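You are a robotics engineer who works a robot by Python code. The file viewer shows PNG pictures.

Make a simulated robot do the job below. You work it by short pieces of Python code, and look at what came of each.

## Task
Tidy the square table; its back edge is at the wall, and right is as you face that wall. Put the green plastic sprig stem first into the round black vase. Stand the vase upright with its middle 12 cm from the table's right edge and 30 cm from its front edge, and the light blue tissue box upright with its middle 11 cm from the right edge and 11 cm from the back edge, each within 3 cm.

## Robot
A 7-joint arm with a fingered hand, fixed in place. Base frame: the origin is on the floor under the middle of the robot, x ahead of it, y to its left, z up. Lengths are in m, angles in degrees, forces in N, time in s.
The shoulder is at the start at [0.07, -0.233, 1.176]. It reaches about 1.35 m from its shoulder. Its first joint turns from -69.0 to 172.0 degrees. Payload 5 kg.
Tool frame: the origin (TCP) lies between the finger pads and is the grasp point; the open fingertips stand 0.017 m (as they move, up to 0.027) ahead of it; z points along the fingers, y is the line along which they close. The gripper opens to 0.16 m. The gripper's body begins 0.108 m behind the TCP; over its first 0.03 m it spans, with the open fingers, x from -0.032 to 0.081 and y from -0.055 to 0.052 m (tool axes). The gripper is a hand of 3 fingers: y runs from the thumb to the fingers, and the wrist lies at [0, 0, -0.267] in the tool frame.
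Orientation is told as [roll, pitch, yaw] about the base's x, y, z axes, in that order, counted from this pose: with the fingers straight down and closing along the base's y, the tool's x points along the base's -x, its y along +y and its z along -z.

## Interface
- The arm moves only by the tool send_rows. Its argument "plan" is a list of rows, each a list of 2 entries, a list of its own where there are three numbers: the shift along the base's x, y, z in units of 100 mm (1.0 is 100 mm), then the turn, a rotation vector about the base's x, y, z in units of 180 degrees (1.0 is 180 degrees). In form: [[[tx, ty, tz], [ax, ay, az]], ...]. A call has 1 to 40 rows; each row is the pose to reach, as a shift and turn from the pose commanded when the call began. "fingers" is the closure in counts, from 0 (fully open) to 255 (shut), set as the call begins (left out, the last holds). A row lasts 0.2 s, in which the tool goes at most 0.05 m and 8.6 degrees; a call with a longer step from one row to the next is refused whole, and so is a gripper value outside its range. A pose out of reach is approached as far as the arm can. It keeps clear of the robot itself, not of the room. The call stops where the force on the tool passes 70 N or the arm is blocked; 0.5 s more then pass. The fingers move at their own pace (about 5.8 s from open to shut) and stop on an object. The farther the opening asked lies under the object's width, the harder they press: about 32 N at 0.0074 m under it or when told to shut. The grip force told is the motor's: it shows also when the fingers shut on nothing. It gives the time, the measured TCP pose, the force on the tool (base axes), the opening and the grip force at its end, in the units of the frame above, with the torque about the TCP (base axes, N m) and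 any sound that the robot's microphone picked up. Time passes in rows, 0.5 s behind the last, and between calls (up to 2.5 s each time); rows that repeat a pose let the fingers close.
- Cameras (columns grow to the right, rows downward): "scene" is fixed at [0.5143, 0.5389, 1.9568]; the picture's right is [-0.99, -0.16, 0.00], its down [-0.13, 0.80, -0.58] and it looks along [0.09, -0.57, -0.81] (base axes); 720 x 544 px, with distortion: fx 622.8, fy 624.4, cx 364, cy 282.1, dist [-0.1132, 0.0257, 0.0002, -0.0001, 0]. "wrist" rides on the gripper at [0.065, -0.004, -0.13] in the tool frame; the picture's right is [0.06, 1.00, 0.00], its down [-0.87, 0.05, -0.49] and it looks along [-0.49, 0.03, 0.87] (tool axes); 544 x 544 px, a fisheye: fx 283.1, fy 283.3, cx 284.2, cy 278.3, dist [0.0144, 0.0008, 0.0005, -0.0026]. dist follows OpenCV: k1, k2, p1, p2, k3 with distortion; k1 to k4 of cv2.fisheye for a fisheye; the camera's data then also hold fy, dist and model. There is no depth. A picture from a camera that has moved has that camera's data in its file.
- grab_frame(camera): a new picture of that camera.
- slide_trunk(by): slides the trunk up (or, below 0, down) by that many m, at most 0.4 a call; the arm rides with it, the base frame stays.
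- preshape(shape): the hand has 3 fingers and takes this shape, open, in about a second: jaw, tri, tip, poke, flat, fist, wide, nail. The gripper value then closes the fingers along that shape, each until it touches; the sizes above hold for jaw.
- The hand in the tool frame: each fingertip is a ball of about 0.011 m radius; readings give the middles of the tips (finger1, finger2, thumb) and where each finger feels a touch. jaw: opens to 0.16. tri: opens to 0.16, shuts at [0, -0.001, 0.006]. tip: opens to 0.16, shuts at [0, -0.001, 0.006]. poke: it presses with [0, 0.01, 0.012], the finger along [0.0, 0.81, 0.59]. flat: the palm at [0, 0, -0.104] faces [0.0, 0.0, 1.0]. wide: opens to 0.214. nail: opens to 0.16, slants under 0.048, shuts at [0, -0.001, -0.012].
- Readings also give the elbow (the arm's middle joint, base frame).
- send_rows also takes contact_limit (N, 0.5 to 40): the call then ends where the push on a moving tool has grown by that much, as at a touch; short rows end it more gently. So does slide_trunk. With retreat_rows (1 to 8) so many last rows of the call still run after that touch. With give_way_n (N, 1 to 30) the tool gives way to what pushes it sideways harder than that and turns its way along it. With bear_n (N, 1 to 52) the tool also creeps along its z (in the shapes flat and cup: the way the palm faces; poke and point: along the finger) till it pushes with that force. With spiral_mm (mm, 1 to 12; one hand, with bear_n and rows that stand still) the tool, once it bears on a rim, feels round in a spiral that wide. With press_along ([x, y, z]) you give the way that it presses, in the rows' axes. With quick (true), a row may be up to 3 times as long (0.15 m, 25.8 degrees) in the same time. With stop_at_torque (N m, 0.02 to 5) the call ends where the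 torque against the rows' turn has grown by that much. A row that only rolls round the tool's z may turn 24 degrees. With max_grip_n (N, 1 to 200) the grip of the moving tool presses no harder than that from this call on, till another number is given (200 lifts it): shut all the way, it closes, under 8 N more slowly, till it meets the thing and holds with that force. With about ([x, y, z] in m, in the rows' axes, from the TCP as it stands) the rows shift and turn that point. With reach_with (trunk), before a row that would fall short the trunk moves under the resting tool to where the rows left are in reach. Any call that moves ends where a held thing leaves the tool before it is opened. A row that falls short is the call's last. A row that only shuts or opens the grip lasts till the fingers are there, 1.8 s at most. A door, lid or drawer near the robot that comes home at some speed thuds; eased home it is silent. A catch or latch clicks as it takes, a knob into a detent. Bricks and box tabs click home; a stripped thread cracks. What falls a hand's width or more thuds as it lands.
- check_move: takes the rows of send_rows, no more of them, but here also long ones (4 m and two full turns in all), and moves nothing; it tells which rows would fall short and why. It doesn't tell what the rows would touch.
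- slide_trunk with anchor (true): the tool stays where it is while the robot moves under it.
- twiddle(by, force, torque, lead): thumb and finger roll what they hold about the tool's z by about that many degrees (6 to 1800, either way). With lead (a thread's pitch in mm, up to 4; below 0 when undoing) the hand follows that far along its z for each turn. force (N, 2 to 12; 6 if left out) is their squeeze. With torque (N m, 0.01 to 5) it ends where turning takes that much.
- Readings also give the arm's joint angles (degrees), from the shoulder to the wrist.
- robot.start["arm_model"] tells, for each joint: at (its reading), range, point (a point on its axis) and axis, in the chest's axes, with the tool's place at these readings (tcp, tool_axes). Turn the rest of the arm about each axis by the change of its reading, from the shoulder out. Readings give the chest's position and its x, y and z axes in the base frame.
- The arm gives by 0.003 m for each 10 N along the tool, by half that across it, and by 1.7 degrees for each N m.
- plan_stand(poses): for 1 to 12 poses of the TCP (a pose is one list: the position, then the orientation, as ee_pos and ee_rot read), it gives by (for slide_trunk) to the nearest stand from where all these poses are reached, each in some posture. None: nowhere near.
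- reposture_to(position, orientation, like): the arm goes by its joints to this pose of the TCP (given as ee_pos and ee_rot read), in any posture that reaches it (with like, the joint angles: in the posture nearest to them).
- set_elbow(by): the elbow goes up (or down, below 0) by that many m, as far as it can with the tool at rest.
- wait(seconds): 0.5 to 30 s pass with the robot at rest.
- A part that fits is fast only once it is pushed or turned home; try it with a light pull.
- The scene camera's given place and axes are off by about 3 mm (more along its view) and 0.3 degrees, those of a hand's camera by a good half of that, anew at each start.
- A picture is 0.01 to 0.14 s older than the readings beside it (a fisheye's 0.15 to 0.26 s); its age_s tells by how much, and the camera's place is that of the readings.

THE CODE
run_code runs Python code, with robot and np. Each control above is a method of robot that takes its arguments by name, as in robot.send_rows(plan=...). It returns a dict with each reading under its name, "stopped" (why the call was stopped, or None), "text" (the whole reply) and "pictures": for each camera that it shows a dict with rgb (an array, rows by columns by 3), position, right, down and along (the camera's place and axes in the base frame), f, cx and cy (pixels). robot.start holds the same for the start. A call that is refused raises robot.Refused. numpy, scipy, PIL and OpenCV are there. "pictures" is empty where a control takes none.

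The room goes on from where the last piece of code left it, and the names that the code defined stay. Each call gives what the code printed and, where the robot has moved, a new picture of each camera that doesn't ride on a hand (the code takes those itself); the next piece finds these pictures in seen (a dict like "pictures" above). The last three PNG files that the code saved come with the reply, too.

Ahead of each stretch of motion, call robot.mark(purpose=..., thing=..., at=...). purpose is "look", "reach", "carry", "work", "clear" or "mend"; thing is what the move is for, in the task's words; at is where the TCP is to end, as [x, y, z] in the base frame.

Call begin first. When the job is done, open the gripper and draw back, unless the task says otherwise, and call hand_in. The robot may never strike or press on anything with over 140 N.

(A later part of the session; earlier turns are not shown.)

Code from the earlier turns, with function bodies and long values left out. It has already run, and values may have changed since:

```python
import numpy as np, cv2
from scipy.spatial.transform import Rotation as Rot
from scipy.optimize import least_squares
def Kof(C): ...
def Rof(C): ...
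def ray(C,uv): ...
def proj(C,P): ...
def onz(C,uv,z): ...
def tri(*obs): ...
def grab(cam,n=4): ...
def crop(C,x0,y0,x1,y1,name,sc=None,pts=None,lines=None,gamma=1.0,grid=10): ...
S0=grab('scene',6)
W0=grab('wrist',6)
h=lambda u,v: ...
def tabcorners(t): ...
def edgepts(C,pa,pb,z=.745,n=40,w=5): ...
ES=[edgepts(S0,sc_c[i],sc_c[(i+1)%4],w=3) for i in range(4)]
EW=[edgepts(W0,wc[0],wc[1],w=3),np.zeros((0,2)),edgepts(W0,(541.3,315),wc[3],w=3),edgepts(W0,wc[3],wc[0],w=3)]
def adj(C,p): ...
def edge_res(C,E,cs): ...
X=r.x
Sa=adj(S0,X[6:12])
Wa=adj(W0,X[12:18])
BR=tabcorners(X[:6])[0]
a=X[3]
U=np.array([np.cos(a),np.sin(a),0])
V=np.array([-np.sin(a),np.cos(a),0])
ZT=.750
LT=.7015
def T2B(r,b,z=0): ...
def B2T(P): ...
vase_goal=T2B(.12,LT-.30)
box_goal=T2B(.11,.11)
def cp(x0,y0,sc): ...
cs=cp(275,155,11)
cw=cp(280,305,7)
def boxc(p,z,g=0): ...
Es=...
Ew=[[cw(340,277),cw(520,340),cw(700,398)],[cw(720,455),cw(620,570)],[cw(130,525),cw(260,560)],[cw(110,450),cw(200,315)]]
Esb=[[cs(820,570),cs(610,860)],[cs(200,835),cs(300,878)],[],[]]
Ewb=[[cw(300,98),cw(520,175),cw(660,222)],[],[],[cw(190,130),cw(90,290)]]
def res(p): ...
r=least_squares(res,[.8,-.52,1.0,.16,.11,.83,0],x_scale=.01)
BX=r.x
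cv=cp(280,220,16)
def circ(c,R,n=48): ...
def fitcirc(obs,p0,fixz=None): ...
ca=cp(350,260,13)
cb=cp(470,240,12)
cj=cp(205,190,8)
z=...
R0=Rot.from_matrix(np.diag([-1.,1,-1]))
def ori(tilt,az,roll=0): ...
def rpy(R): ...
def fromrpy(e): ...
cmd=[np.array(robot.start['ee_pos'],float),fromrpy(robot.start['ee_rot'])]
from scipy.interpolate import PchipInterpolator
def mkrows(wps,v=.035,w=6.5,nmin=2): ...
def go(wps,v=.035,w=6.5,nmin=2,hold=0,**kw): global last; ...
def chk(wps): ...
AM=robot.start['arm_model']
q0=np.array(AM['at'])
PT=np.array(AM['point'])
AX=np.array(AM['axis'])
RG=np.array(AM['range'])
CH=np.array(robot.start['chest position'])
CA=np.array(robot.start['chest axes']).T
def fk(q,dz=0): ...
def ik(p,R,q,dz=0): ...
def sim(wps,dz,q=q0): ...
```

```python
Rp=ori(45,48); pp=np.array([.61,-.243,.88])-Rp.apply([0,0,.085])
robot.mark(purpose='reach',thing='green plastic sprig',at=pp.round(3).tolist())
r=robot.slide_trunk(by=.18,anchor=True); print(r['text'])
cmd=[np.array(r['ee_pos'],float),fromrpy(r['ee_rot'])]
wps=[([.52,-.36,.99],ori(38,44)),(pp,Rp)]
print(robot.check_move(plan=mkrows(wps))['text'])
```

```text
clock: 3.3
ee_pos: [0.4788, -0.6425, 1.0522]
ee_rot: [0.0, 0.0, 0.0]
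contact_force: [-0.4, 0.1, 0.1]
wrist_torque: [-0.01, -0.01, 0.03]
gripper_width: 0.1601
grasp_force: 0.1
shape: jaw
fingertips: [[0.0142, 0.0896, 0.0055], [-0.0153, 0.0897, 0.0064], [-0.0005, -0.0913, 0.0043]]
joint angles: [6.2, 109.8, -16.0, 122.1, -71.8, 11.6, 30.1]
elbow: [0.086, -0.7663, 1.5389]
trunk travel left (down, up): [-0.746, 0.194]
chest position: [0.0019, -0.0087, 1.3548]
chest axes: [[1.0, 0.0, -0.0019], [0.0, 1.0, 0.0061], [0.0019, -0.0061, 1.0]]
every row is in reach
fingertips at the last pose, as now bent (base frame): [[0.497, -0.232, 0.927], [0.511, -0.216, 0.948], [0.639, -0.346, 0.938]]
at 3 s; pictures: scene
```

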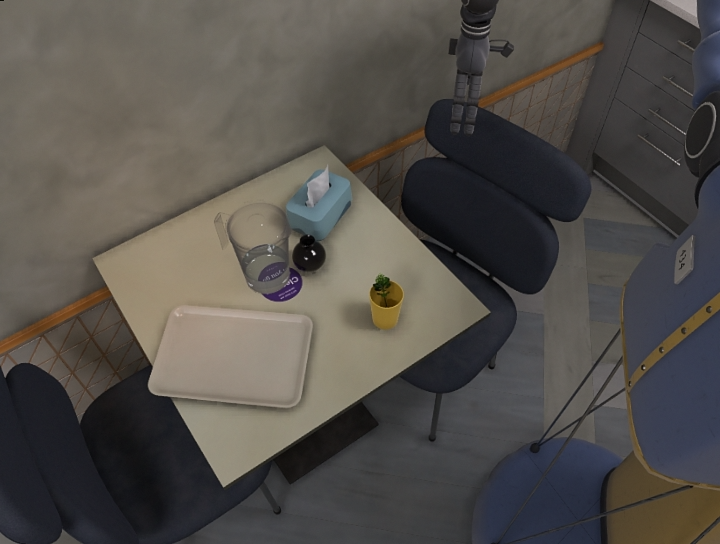

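```python
go(wps,fingers=130)
def gw(n=5): return adj(grab('wrist',n),X[12:18])
def gs(n=5): return adj(grab('scene',n),X[6:12])
W1=gw(); S1=gs()
crop(W1,0,0,544,544,'w.png',grid=50)
u,v=proj(W1,[.6,-.235,.85])[0].astype(int)
crop(W1,u-70,v-70,u+70,v+70,'a.png',gamma=.7,lines=[circ([.596,-.2267,.8514],.037)],pts=[[.6144,-.2477,.8944]])
```

```text
15 rows; cmd [ 0.5698 -0.2877  0.9401] [  0. -45.  48.] stopped: None
clock: 7.4
ee_pos: [0.5694, -0.288, 0.9415]
ee_rot: [0.2, -44.8, 47.6]
contact_force: [0.3, 0.0, 0.0]
wrist_torque: [0.0, 0.0, -0.01]
gripper_width: 0.0776
grasp_force: 0.0
shape: jaw
fingertips: [[0.0146, 0.0507, 0.0058], [-0.0148, 0.0498, 0.0064], [-0.0001, -0.0505, 0.0049]]
joint angles: [22.6, 84.2, -45.0, 136.5, -31.8, -14.0, -14.3]
elbow: [0.1265, -0.7883, 1.2883]
joints allow a turn about the tool's z of: [180.0, -150.0]
trunk travel left (down, up): [-0.746, 0.194]
chest position: [0.0036, -0.0074, 1.3553]
chest axes: [[1.0, 0.0001, -0.0021], [-0.0001, 1.0, 0.0056], [0.0021, -0.0056, 1.0]]
w.png origin 0 0 scale 2
a.png origin 228 115 scale 7
at 7 s; pictures: scene, w.png, a.png
```

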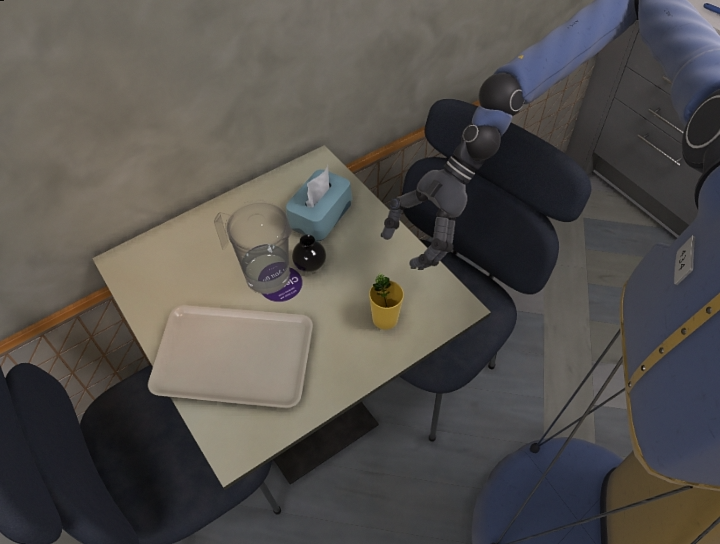

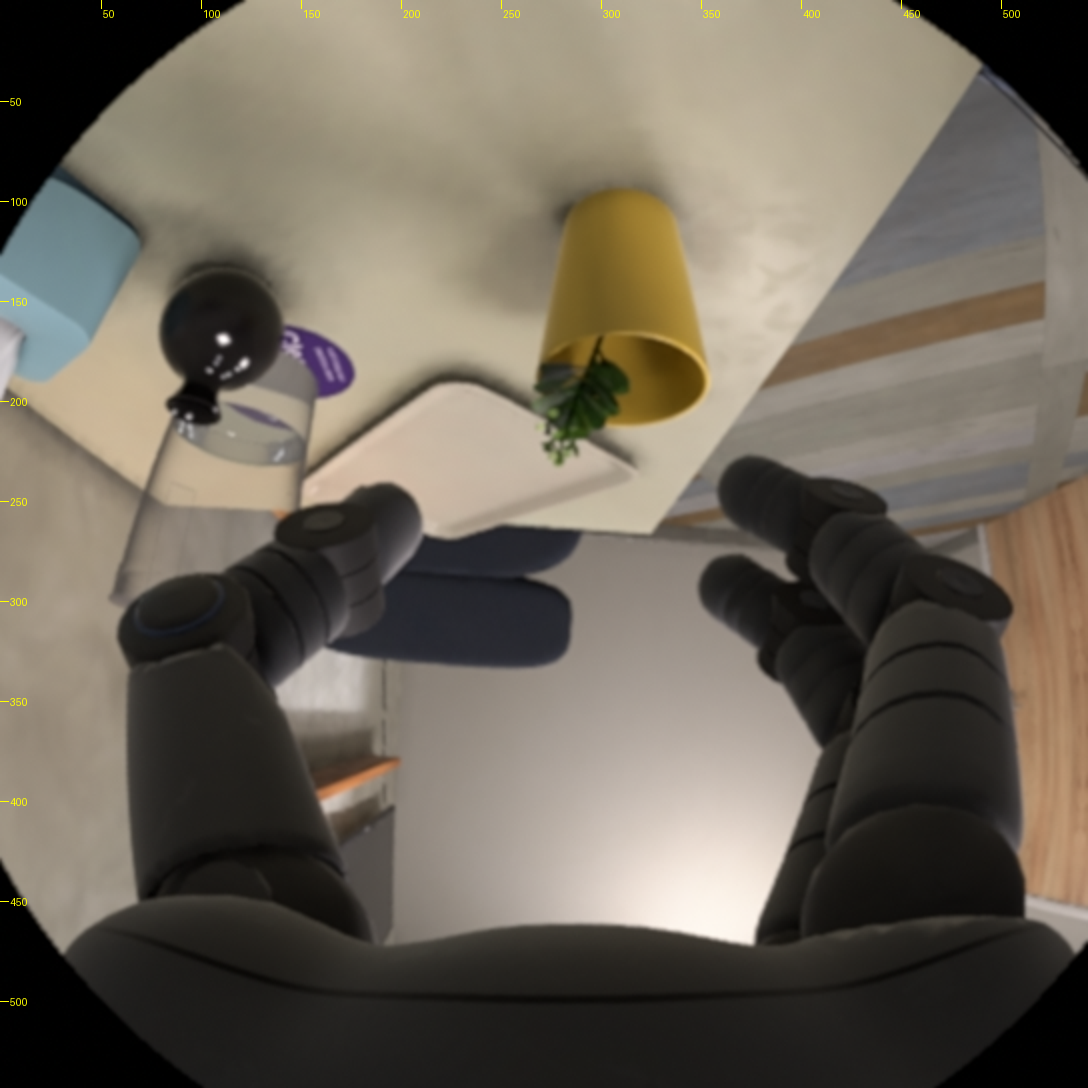

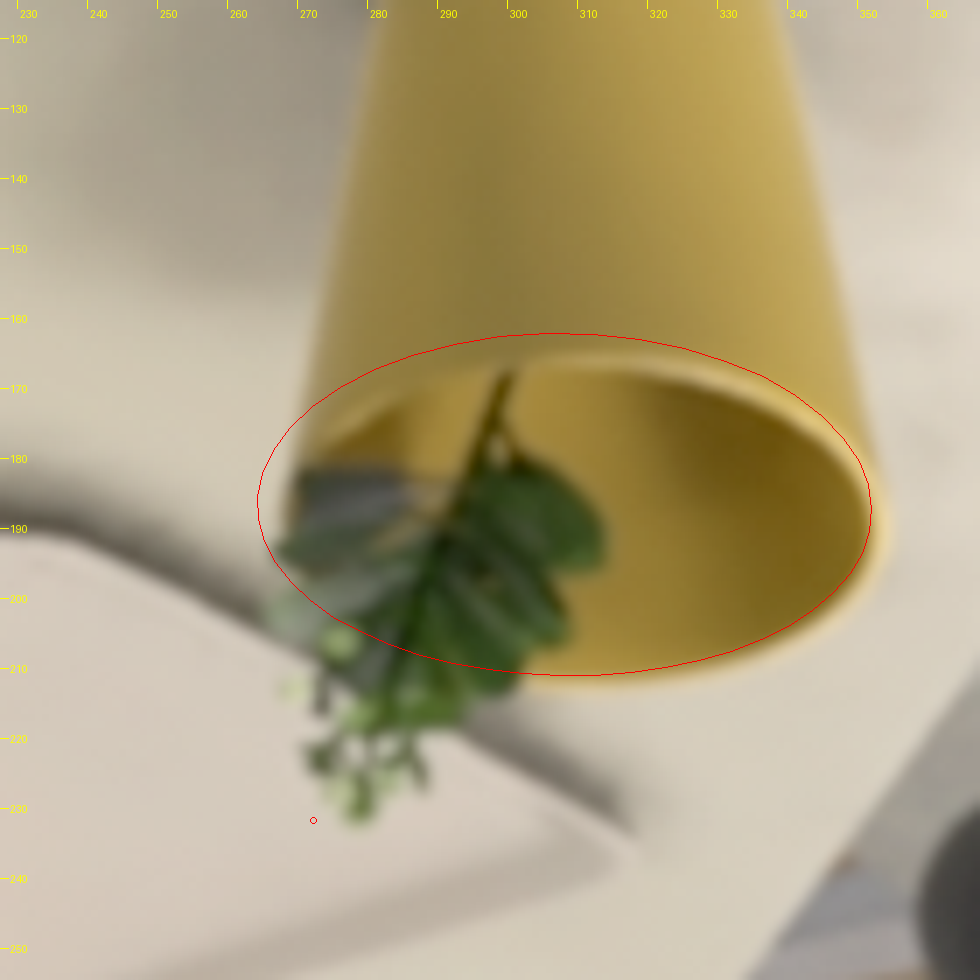

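```python
W1r=grab('wrist',6); W1=adj(W1r,X[12:18]); print({k:v for k,v in W1r.items() if k!='rgb'})
print(cmd[0]+cmd[1].apply([.065,-.004,-.13]))
crop(W1,45,120,185,320,'a.png',gamma=.55,lines=[circ([.801,-.354,.84],.0175),circ([.894,-.304,.93],.07)],pts=[[.801,-.354,.7825]])
crop(S1,365,130,495,330,'b.png',gamma=.6,pts=[cmd[0]+cmd[1].apply(t) for t in last['fingertips']])
crop(W1,120,0,544,300,'c.png',sc=3,gamma=.7,grid=50,lines=[np.linspace(tabcorners(X[:6])[i],tabcorners(X[:6])[(i+1)%4],60) for i in range(3)],pts=[cmd[0]+cmd[1].apply(t) for t in last['fingertips']])
```

```text
{'position': array([ 0.4787, -0.391 ,  0.9873]), 'right': array([-0.7682,  0.639 , -0.0406]), 'down': array([0.1449, 0.2352, 0.961 ]), 'along': array([ 0.6237,  0.7323, -0.2734]), 'f': 283.1, 'cx': 284.2, 'cy': 278.3, 'fy': 283.3, 'dist': array([ 0.0144,  0.0008,  0.0005, -0.0026]), 'model': 'fisheye', 'age_s': 0.175}
[ 0.48049148 -0.39281169  0.98606602]
a.png origin 45 120 scale 5
b.png origin 365 130 scale 5
c.png origin 120 0 scale 3
at 7 s; pictures: a.png, b.png, c.png
```

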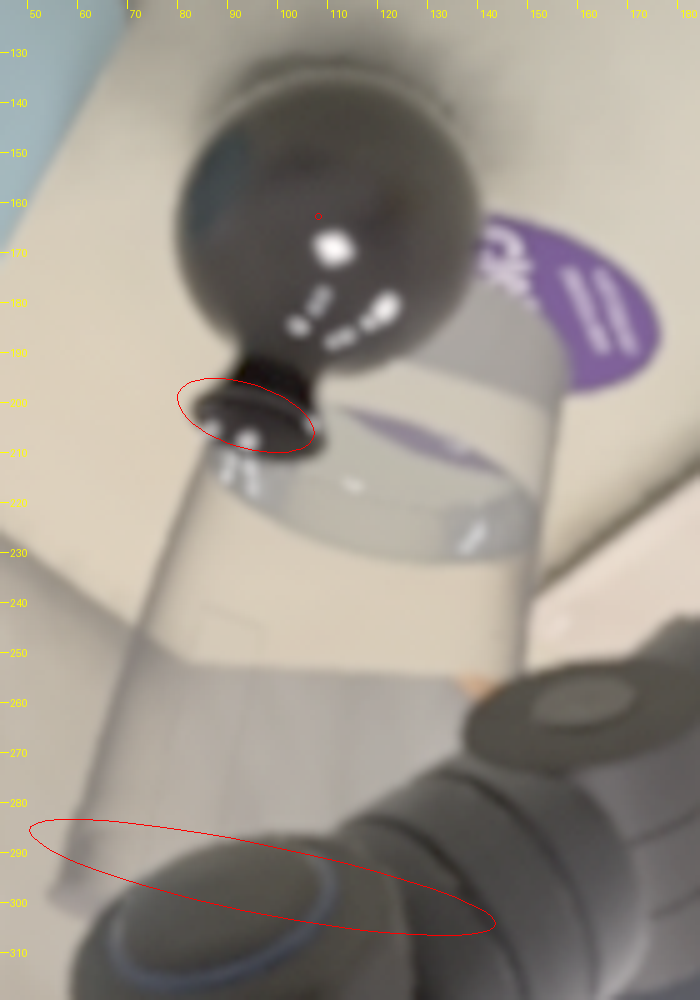

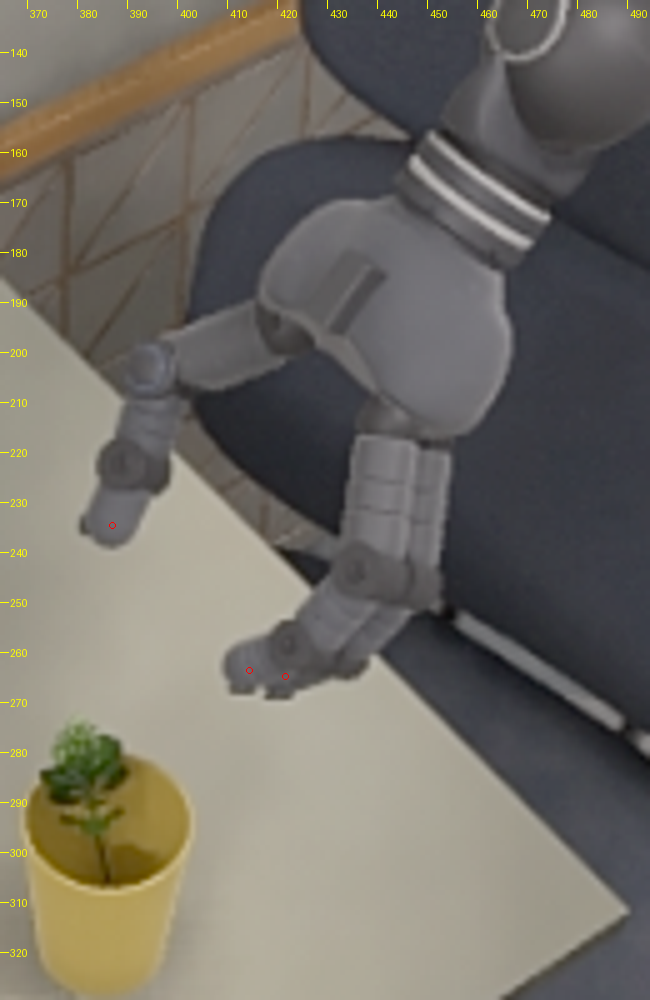

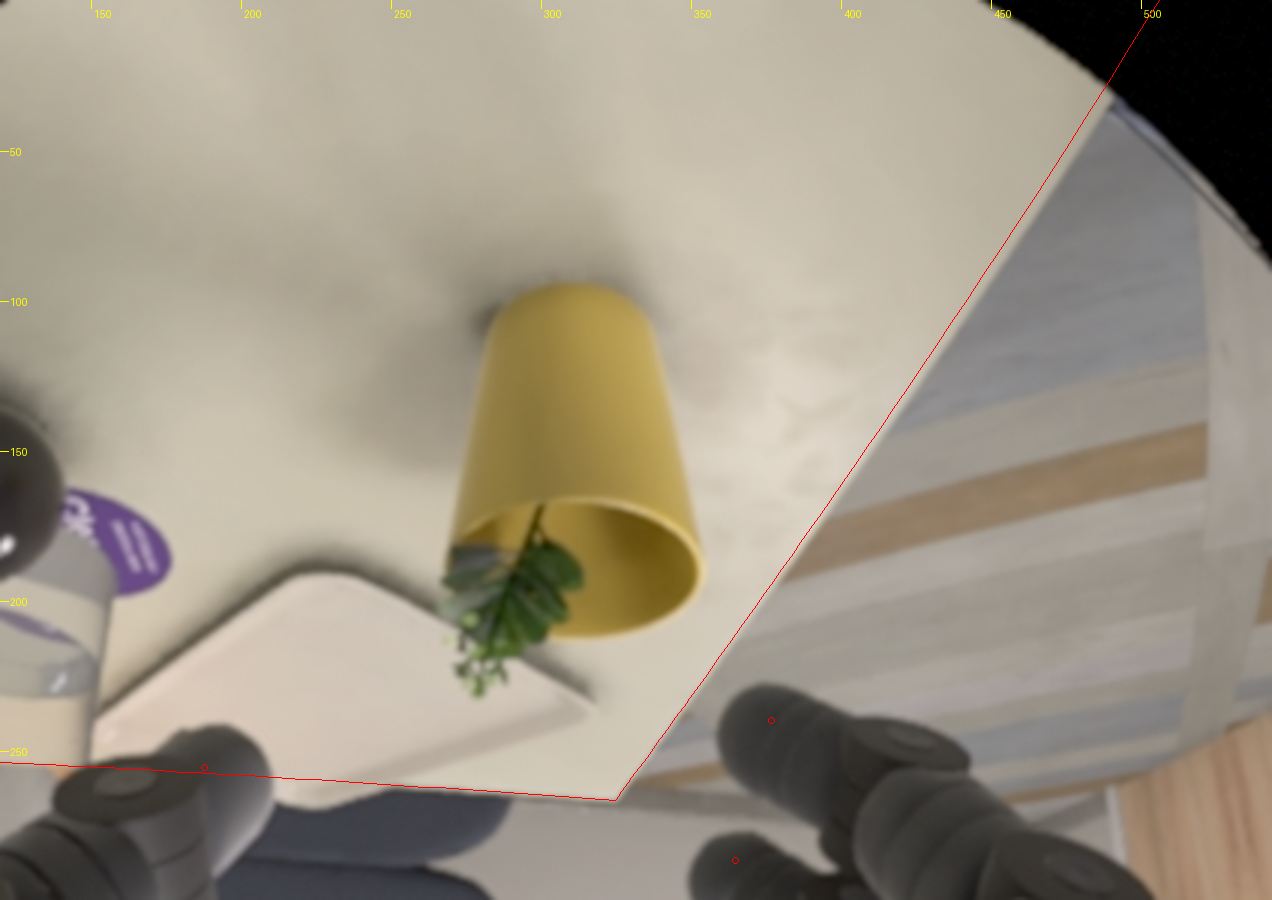

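```python
cc=cp(120,0,3); c1=cp(228,115,7); c2=cp(45,120,5)
E1=[np.zeros((0,2)),np.array([cc(450,794),cc(520,798),cc(590,801),c2(230,666),c2(350,672),c2(440,676)]),edgepts(W1,cc(617,802),cc(1100,122),z=.75,w=3),np.zeros((0,2))]
print(len(E1[2]))
rimS=[ca(*p) for p in [(252,440),(480,637),(702,440),(600,287),(325,573),(645,573)]]
rimW0=[cb(*p) for p in [(365,590),(455,435),(590,372),(702,490),(665,632),(593,733)]]
rimW1=[c1(*p) for p in [(600,352),(450,372),(780,395),(893,520),(820,630),(620,688),(288,500)]]
sphS=[cv(*p) for p in [(198,575),(733,575),(465,820),(275,745),(655,745)]]
mS=[cv(*p) for p in [(320,330),(560,320),(440,235),(350,270),(530,265)]]
mW=[c2(*p) for p in [(191,405),(326,442),(285,461),(235,450),(205,428),(215,388)]]
def circres(C,uvs,c,R):
    p=proj(C,circ(c,R,721)); m=p.mean(0); out=[]
    for uv in uvs:
        i=np.linalg.norm(p[:-1]-uv,axis=1).argmin(); t=p[i+1]-p[i]; n=np.array([t[1],-t[0]])/np.linalg.norm(t)
        if n@(p[i]-m)<0:n=-n
        out.append(n@(uv-p[i]))
    return np.array(out)
def res(x):
    cs_=tabcorners(x[:6]); A=adj(S0,x[6:12]); B=adj(adj(W0,x[12:18]),x[30:36]); C=adj(adj(W1r,x[12:18]),x[36:42])
    cup=x[18:21]; Rc=x[21]; vc=x[22:25]; mz=x[25]; mr=x[26]; tip=x[27:30]
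    return np.r_[edge_res(A,ES,cs_),edge_res(B,EW,cs_),edge_res(C,E1,cs_),
      2*circres(A,rimS,cup,Rc),2*circres(B,rimW0,cup,Rc),2*circres(C,rimW1,cup,Rc),
      2*(proj(A,vc)[0]-cv(465,575)),proj(B,vc)[0]-cw(912,333),2*(proj(C,vc)[0]-c2(329,225)),
      2*circres(A,mS,[*vc[:2],mz],mr),2*circres(C,mW,[*vc[:2],mz],mr),
      proj(A,tip)[0]-ca(392,175),proj(B,tip)[0]-cb(555,860),proj(C,tip)[0]-c1(355,820),
      x[6:9]/[.003,.003,.005],x[9:12]/np.radians(.3),x[12:15]/.002,x[15:18]/np.radians(.25),(x[4]-x[5])/.002,
      x[30:33]/.0007,x[33:36]/np.radians(.1),x[36:39]/.0007,x[39:42]/np.radians(.1)]
r=least_squares(res,np.r_[X,.596,-.2267,.8514,.037,.801,-.354,.7825,.84,.0175,.614,-.247,.894,np.zeros(12)],loss='soft_l1',x_scale=.01,max_nfev=30)
Y=r.x; np.set_printoptions(suppress=True,precision=4,linewidth=150)
print(Y[:6],Y[6:9],np.degrees(Y[9:12]),Y[12:15],np.degrees(Y[15:18])); print('cup',Y[18:22],'vase',Y[22:27],'tip',Y[27:30],Y[30:]); print(r.fun[-70:].round(1))
Sa=adj(S0,Y[6:12]); Wa=adj(adj(W0,Y[12:18]),Y[30:36]); W1=adj(adj(W1r,Y[12:18]),Y[36:42])
def line2(C1,a1,b1,C2,a2,b2):
    n1=np.cross(ray(C1,a1),ray(C1,b1)); n2=np.cross(ray(C2,a2),ray(C2,b2)); d=np.cross(n1,n2); d/=np.linalg.norm(d); d*=np.sign(d[2])
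    return (lambda z:np.linalg.solve([n1,n2,[0,0,1]],[n1@C1['position'],n2@C2['position'],z])),d
f,d=line2(Sa,ca(476,600),ca(432,400),W1,c1(508,372),c1(425,600)); print(d,[f(z) for z in (.755,.85,.87,.89)])
f,d=line2(Sa,ca(476,600),ca(392,175),W1,c1(508,372),c1(355,820)); print(d,[f(z) for z in (.755,.85,.87,.89)])
crop(W1,228,115,368,255,'a.png',gamma=.6,lines=[circ(Y[18:21],Y[21])],pts=[f(z) for z in np.arange(.76,.895,.01)])
crop(Sa,350,260,420,340,'b.png',gamma=.6,lines=[circ(Y[18:21],Y[21])],pts=[f(z) for z in np.arange(.76,.895,.01)])
```

```text
40
[ 0.8503 -0.7782  0.7507  0.7844  0.7031  0.7019] [-0.0009  0.0012 -0.0035] [ 0.3547 -0.0812  0.1054] [-0.     -0.0006 -0.0017] [ 0.0294  0.2301 -0.0657]
cup [ 0.594  -0.2235  0.8516  0.0371] vase [ 0.7987 -0.3511  0.784   0.8413  0.0173] tip [ 0.6119 -0.2439  0.893 ] [ 0.0003 -0.0001  0.0001  0.0003 -0.0001  0.0001 -0.0003  0.0001 -0.0003 -0.0002  0.0006 -0.0003]
[ 0.2  0.3  0.4  0.4  1.   0.2  1.  -0.6  0.2  0.3  2.1 -0.2 -0.2  0.9  1.8  0.3 -0.2 -0.7  0.1 -0.9 -0.1 -0.5  0.3 -0.3  0.6 -0.1  0.3 -0.1 -0.1
  0.4  0.2  0.1  0.1 -0.2 -0.1  0.3  0.4 -1.   0.1  0.2  0.7  0.2 -1.1 -0.5  0.3 -0.3  0.4 -0.7  1.2 -0.3  0.4 -0.  -0.3 -0.9  0.1  0.9 -0.3  0.6
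  0.4 -0.2  0.2  0.2 -0.1  0.1 -0.4  0.1 -0.4 -0.1  0.4 -0.2]
[ 0.2032 -0.1588  0.9662] [array([ 0.5844, -0.2207,  0.755 ]), array([ 0.6043, -0.2363,  0.85  ]), array([ 0.6085, -0.2396,  0.87  ]), array([ 0.6127, -0.2429,  0.89  ])]
[ 0.1866 -0.1558  0.97  ] [array([ 0.5853, -0.2213,  0.755 ]), array([ 0.6036, -0.2366,  0.85  ]), array([ 0.6074, -0.2398,  0.87  ]), array([ 0.6113, -0.243 ,  0.89  ])]
a.png origin 228 115 scale 7
b.png origin 350 260 scale 13
at 7 s; pictures: a.png, b.png
```

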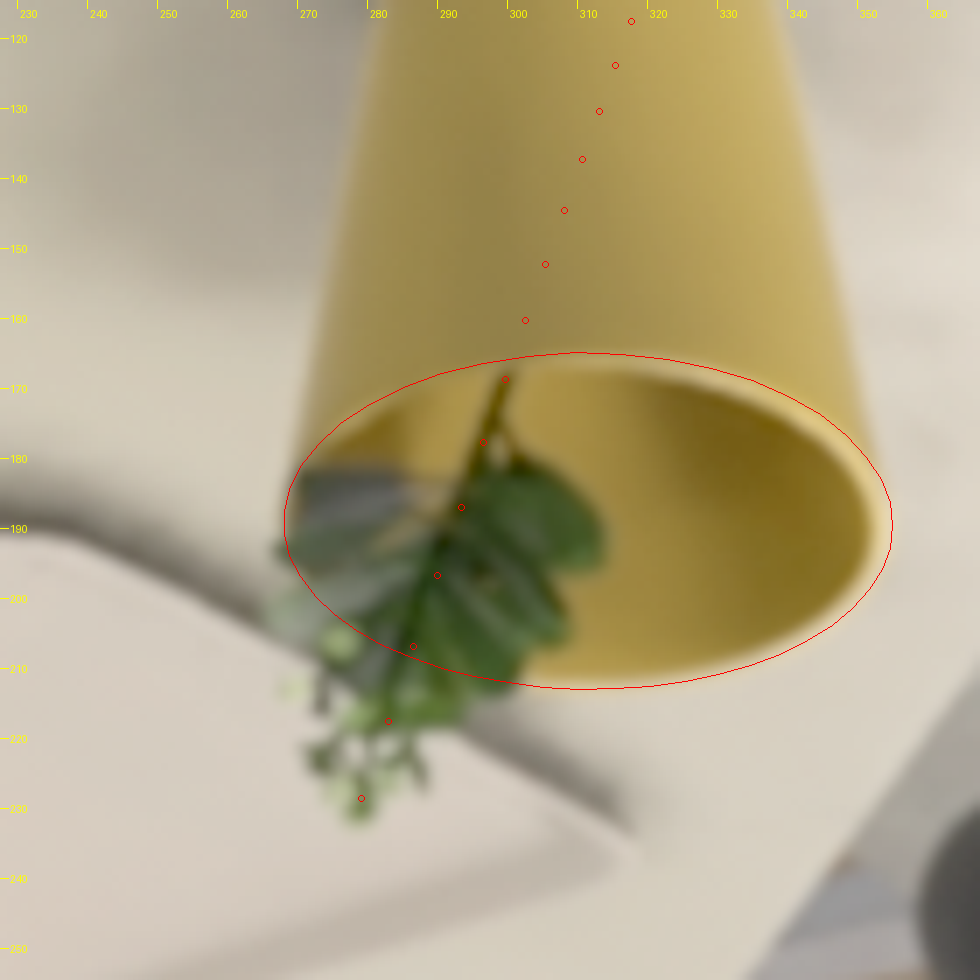

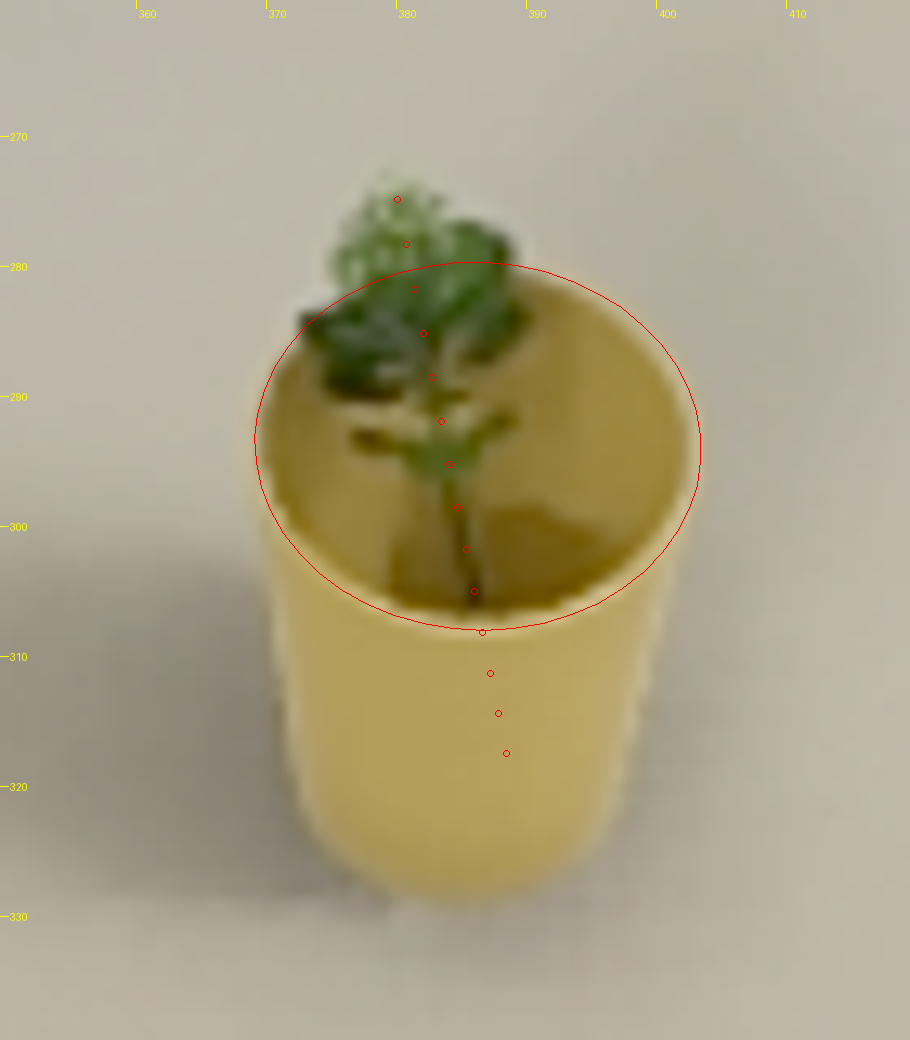

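```python
def gw(n=5): return adj(grab('wrist',n),Y[12:18])
def gs(n=5): return adj(grab('scene',n),Y[6:12])
BR=tabcorners(Y[:6])[0]; a=Y[3]; U=np.array([np.cos(a),np.sin(a),0]); V=np.array([-np.sin(a),np.cos(a),0]); LT=.702
vase_goal=T2B(.12,LT-.30); box_goal=T2B(.11,.11); print(vase_goal,box_goal)
sd=np.array([.193,-.157,.968]); sd/=np.linalg.norm(sd); axl=np.cross([0,0,1],sd); axl/=np.linalg.norm(axl)
Rg=Rot.from_rotvec(axl*np.radians(8))*ori(36,48); sprig_f=f
pg=f(.867)+[.0003,0,0]-Rg.apply([0,0,.006])
robot.mark(purpose='reach',thing='green plastic sprig',at=pg.round(3).tolist())
go([(pg-Rg.apply([0,0,.04]),Rg),(pg,Rg)],v=.014,w=4,fingers=162)
W2=gw(); S2=gs()
crop(W2,170,110,410,350,'a.png',gamma=.6,grid=20,lines=[circ(Y[18:21],Y[21])],pts=[f(z) for z in np.arange(.76,.895,.01)])
crop(S2,340,220,450,340,'b.png',gamma=.6)
```

```text
[ 0.6512 -0.4088  0.7507] [ 0.8504 -0.6226  0.7507]
9 rows; cmd [ 0.6053 -0.2424  0.8718] [  9.8 -35.2  42.3] stopped: None
clock: 9.6
ee_pos: [0.6038, -0.2418, 0.8734]
ee_rot: [9.7, -35.3, 42.4]
contact_force: [-0.1, -0.7, 0.9]
wrist_torque: [0.02, 0.03, -0.04]
gripper_width: 0.059
grasp_force: 0.1
shape: jaw
fingertips: [[0.0151, 0.0394, 0.0077], [-0.0156, 0.0402, 0.007], [0.0002, -0.0414, 0.0043]]
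joint angles: [30.9, 68.0, -46.3, 127.5, -54.0, -14.4, -6.2]
elbow: [0.2119, -0.7443, 1.1697]
joints allow a turn about the tool's z of: [180.0, -160.0]
trunk travel left (down, up): [-0.746, 0.194]
chest position: [0.0028, -0.0071, 1.3557]
chest axes: [[1.0, 0.0, -0.0028], [0.0, 1.0, 0.0053], [0.0028, -0.0053, 1.0]]
a.png origin 170 110 scale 4
b.png origin 340 220 scale 9
at 10 s; pictures: scene, a.png, b.png
```

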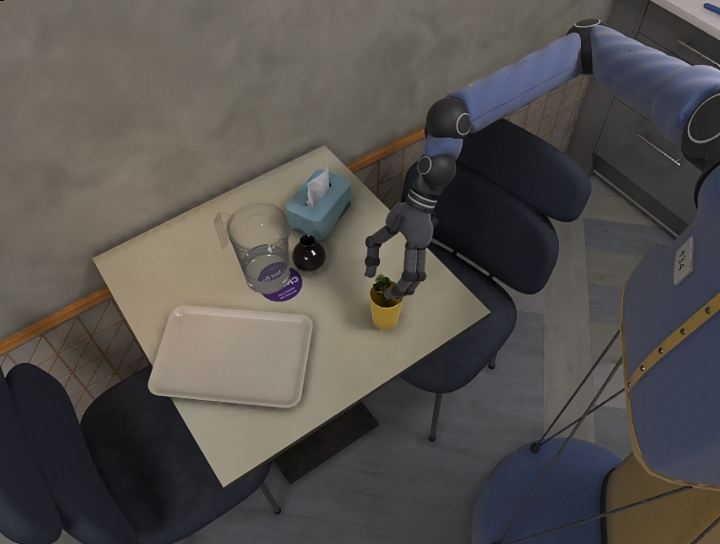

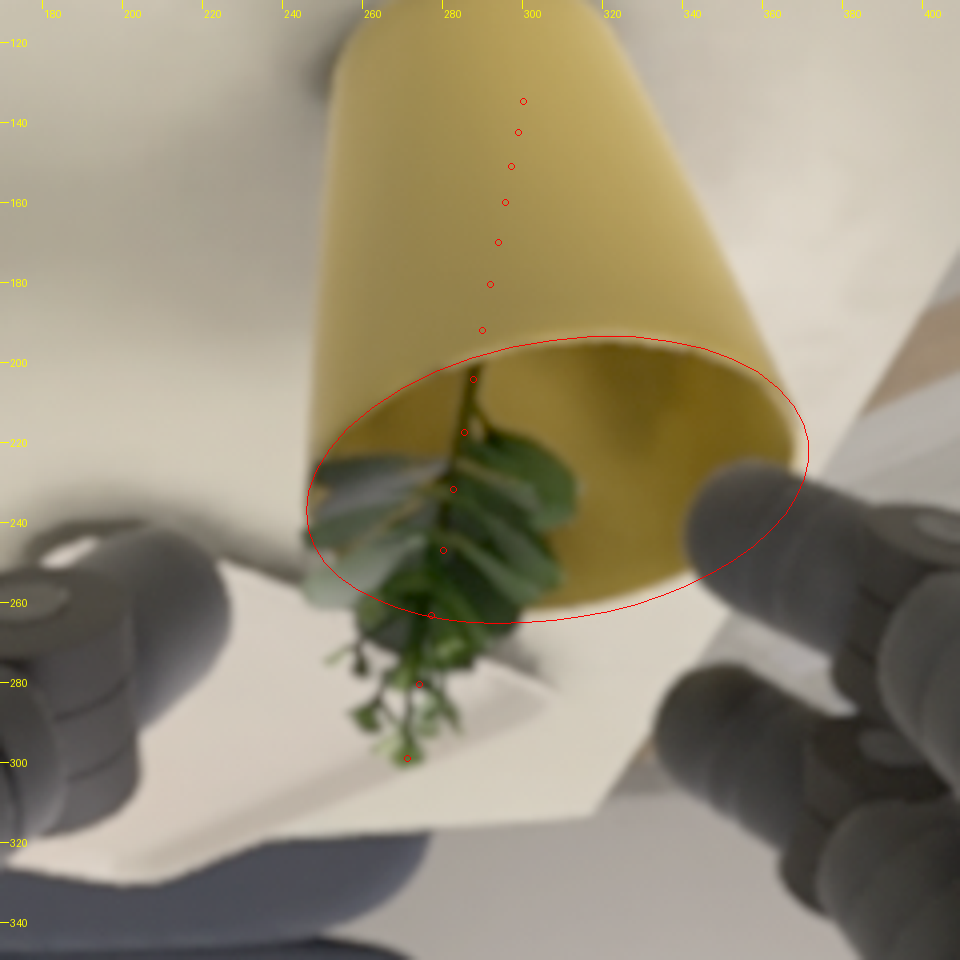

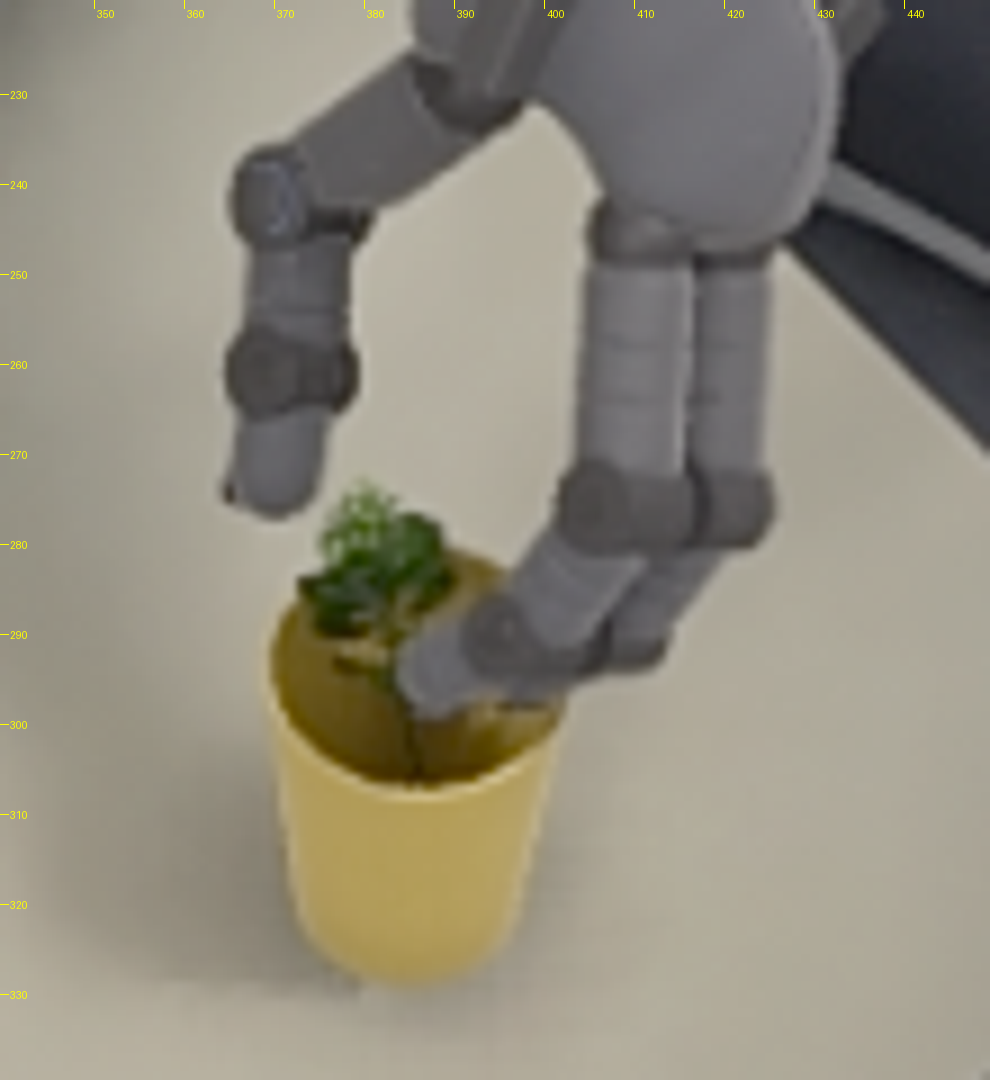

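```python
print(W2['position'],cmd[0]+cmd[1].apply([.0658,-.004,-.1308]))
go([(cmd[0]+[.0007,-.0003,-.001],cmd[1])],hold=8,fingers=255,max_grip_n=5)
W3=gw(); S3=gs()
crop(W3,170,110,410,350,'a.png',gamma=.6,grid=20,lines=[circ(Y[18:21],Y[21])],pts=[f(z) for z in np.arange(.76,.895,.01)])
crop(S3,340,220,450,340,'b.png',gamma=.6)
```

```text
[ 0.5257 -0.347   0.9403] [ 0.5285 -0.3476  0.9387]
11 rows; cmd [ 0.606  -0.2427  0.8708] [  9.8 -35.2  42.3] stopped: None
clock: 13.5
ee_pos: [0.6043, -0.244, 0.8731]
ee_rot: [9.7, -35.3, 42.2]
contact_force: [-0.4, -0.2, -0.6]
mean force: [0.0, 0.01, 0.07]
wrist_torque: [0.03, 0.01, 0.01]
gripper_width: 0.0241
grasp_force: 4.4
shape: jaw
fingertips: [[0.015, 0.0242, 0.0067], [-0.0149, 0.0154, 0.0069], [-0.0002, -0.0272, 0.005]]
touch: [[0.0107, 0.0155, 0.005], [-0.0117, 0.0075, 0.0088], [0.0012, -0.0171, 0.0058]]
joint angles: [30.8, 68.0, -46.3, 127.4, -53.8, -14.5, -6.4]
elbow: [0.2119, -0.7443, 1.1697]
joints allow a turn about the tool's z of: [180.0, -160.0]
trunk travel left (down, up): [-0.746, 0.194]
chest position: [0.0028, -0.0071, 1.3556]
chest axes: [[1.0, 0.0, -0.0027], [0.0, 1.0, 0.0053], [0.0027, -0.0053, 1.0]]
a.png origin 170 110 scale 4
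b.png origin 340 220 scale 9
at 14 s; pictures: scene, a.png, b.png
```

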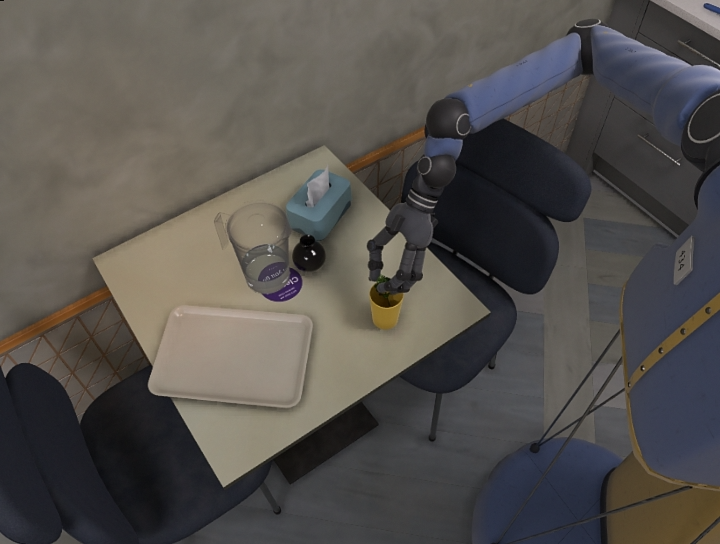

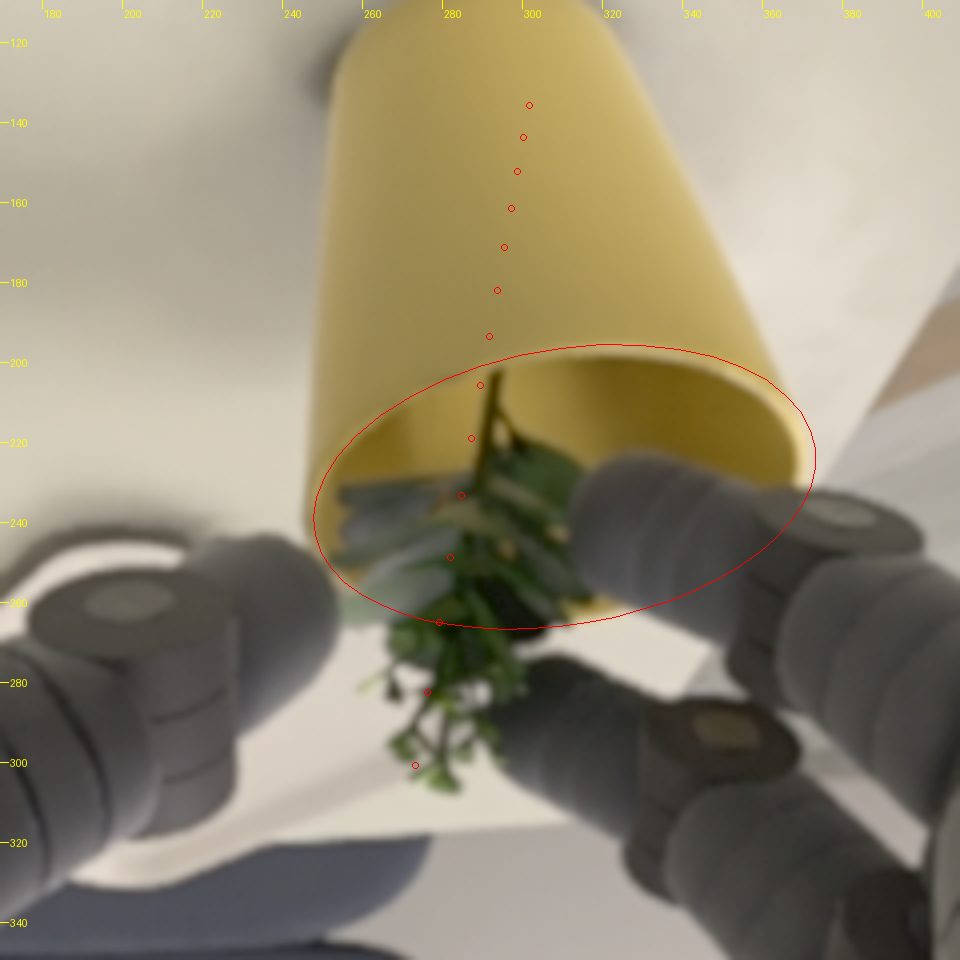

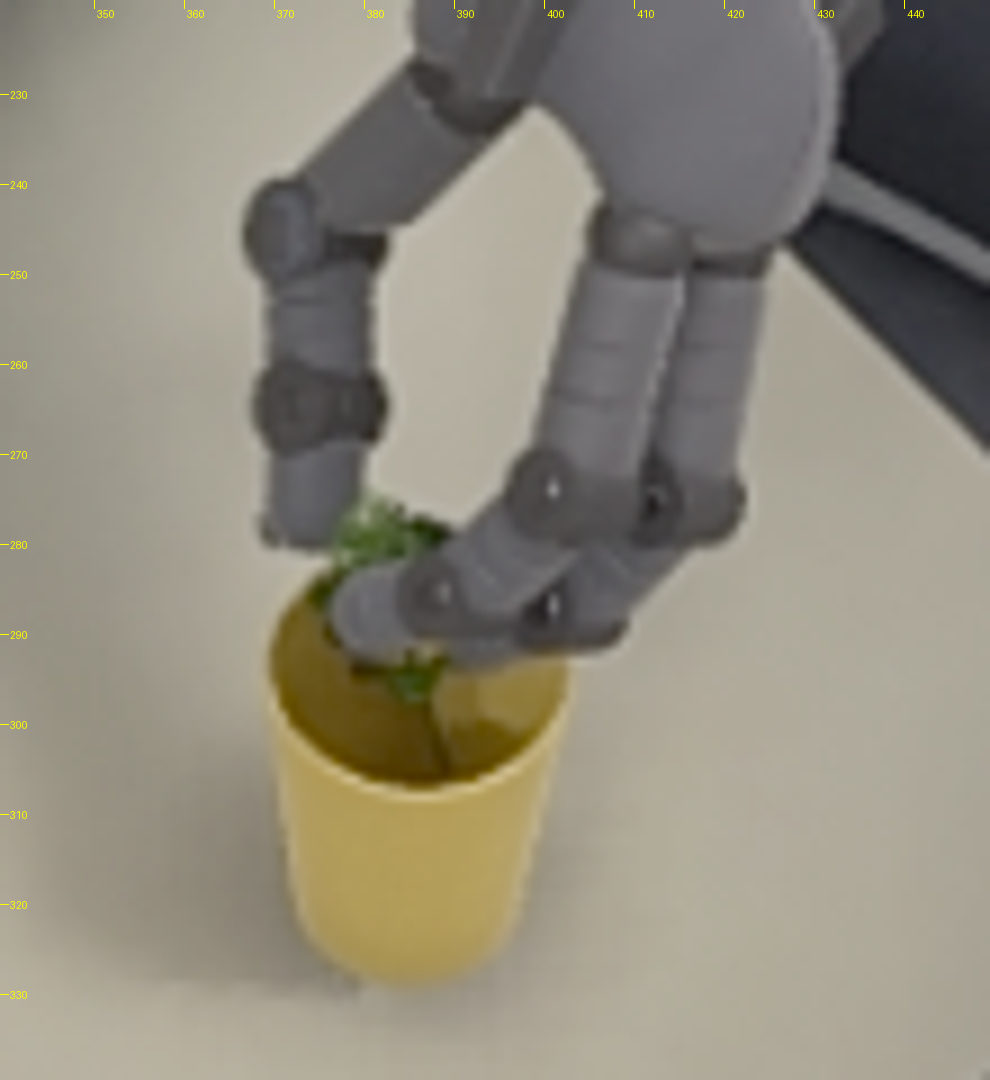

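```python
robot.mark(purpose='carry',thing='green plastic sprig',at=[.796,-.353,.875])
go([(cmd[0]+[.028,-.016,.128],cmd[1])],v=.018)
W4=gw(); S4=gs()
crop(W4,190,90,410,330,'a.png',gamma=.7,grid=20)
crop(S4,330,200,430,335,'b.png',gamma=.7,lines=[circ(Y[18:21],Y[21])])
crop(W4,0,0,544,544,'w.png',grid=50,gamma=.8)
```

```text
10 rows; cmd [ 0.634  -0.2587  0.9988] [  9.8 -35.2  42.3] stopped: None
clock: 15.9
ee_pos: [0.6332, -0.259, 1.0002]
ee_rot: [9.7, -35.3, 42.2]
contact_force: [-1.4, -0.4, 0.5]
wrist_torque: [0.03, 0.0, 0.03]
gripper_width: 0.0241
grasp_force: 5.2
shape: jaw
fingertips: [[0.015, 0.0242, 0.0067], [-0.0149, 0.0154, 0.0069], [-0.0002, -0.0272, 0.005]]
touch: [[0.0106, 0.0156, 0.0054], [-0.0108, 0.008, 0.0083], [0.0009, -0.0168, 0.0062]]
joint angles: [42.5, 69.0, -41.0, 129.6, -66.2, -5.5, 4.3]
elbow: [0.2438, -0.7471, 1.2107]
joints allow a turn about the tool's z of: [170.0, -170.0]
trunk travel left (down, up): [-0.746, 0.194]
chest position: [0.0031, -0.0071, 1.3556]
chest axes: [[1.0, 0.0, -0.0029], [0.0, 1.0, 0.0053], [0.0029, -0.0053, 1.0]]
a.png origin 190 90 scale 4
b.png origin 330 200 scale 8
w.png origin 0 0 scale 2
at 16 s; pictures: scene, a.png, b.png, w.png
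```

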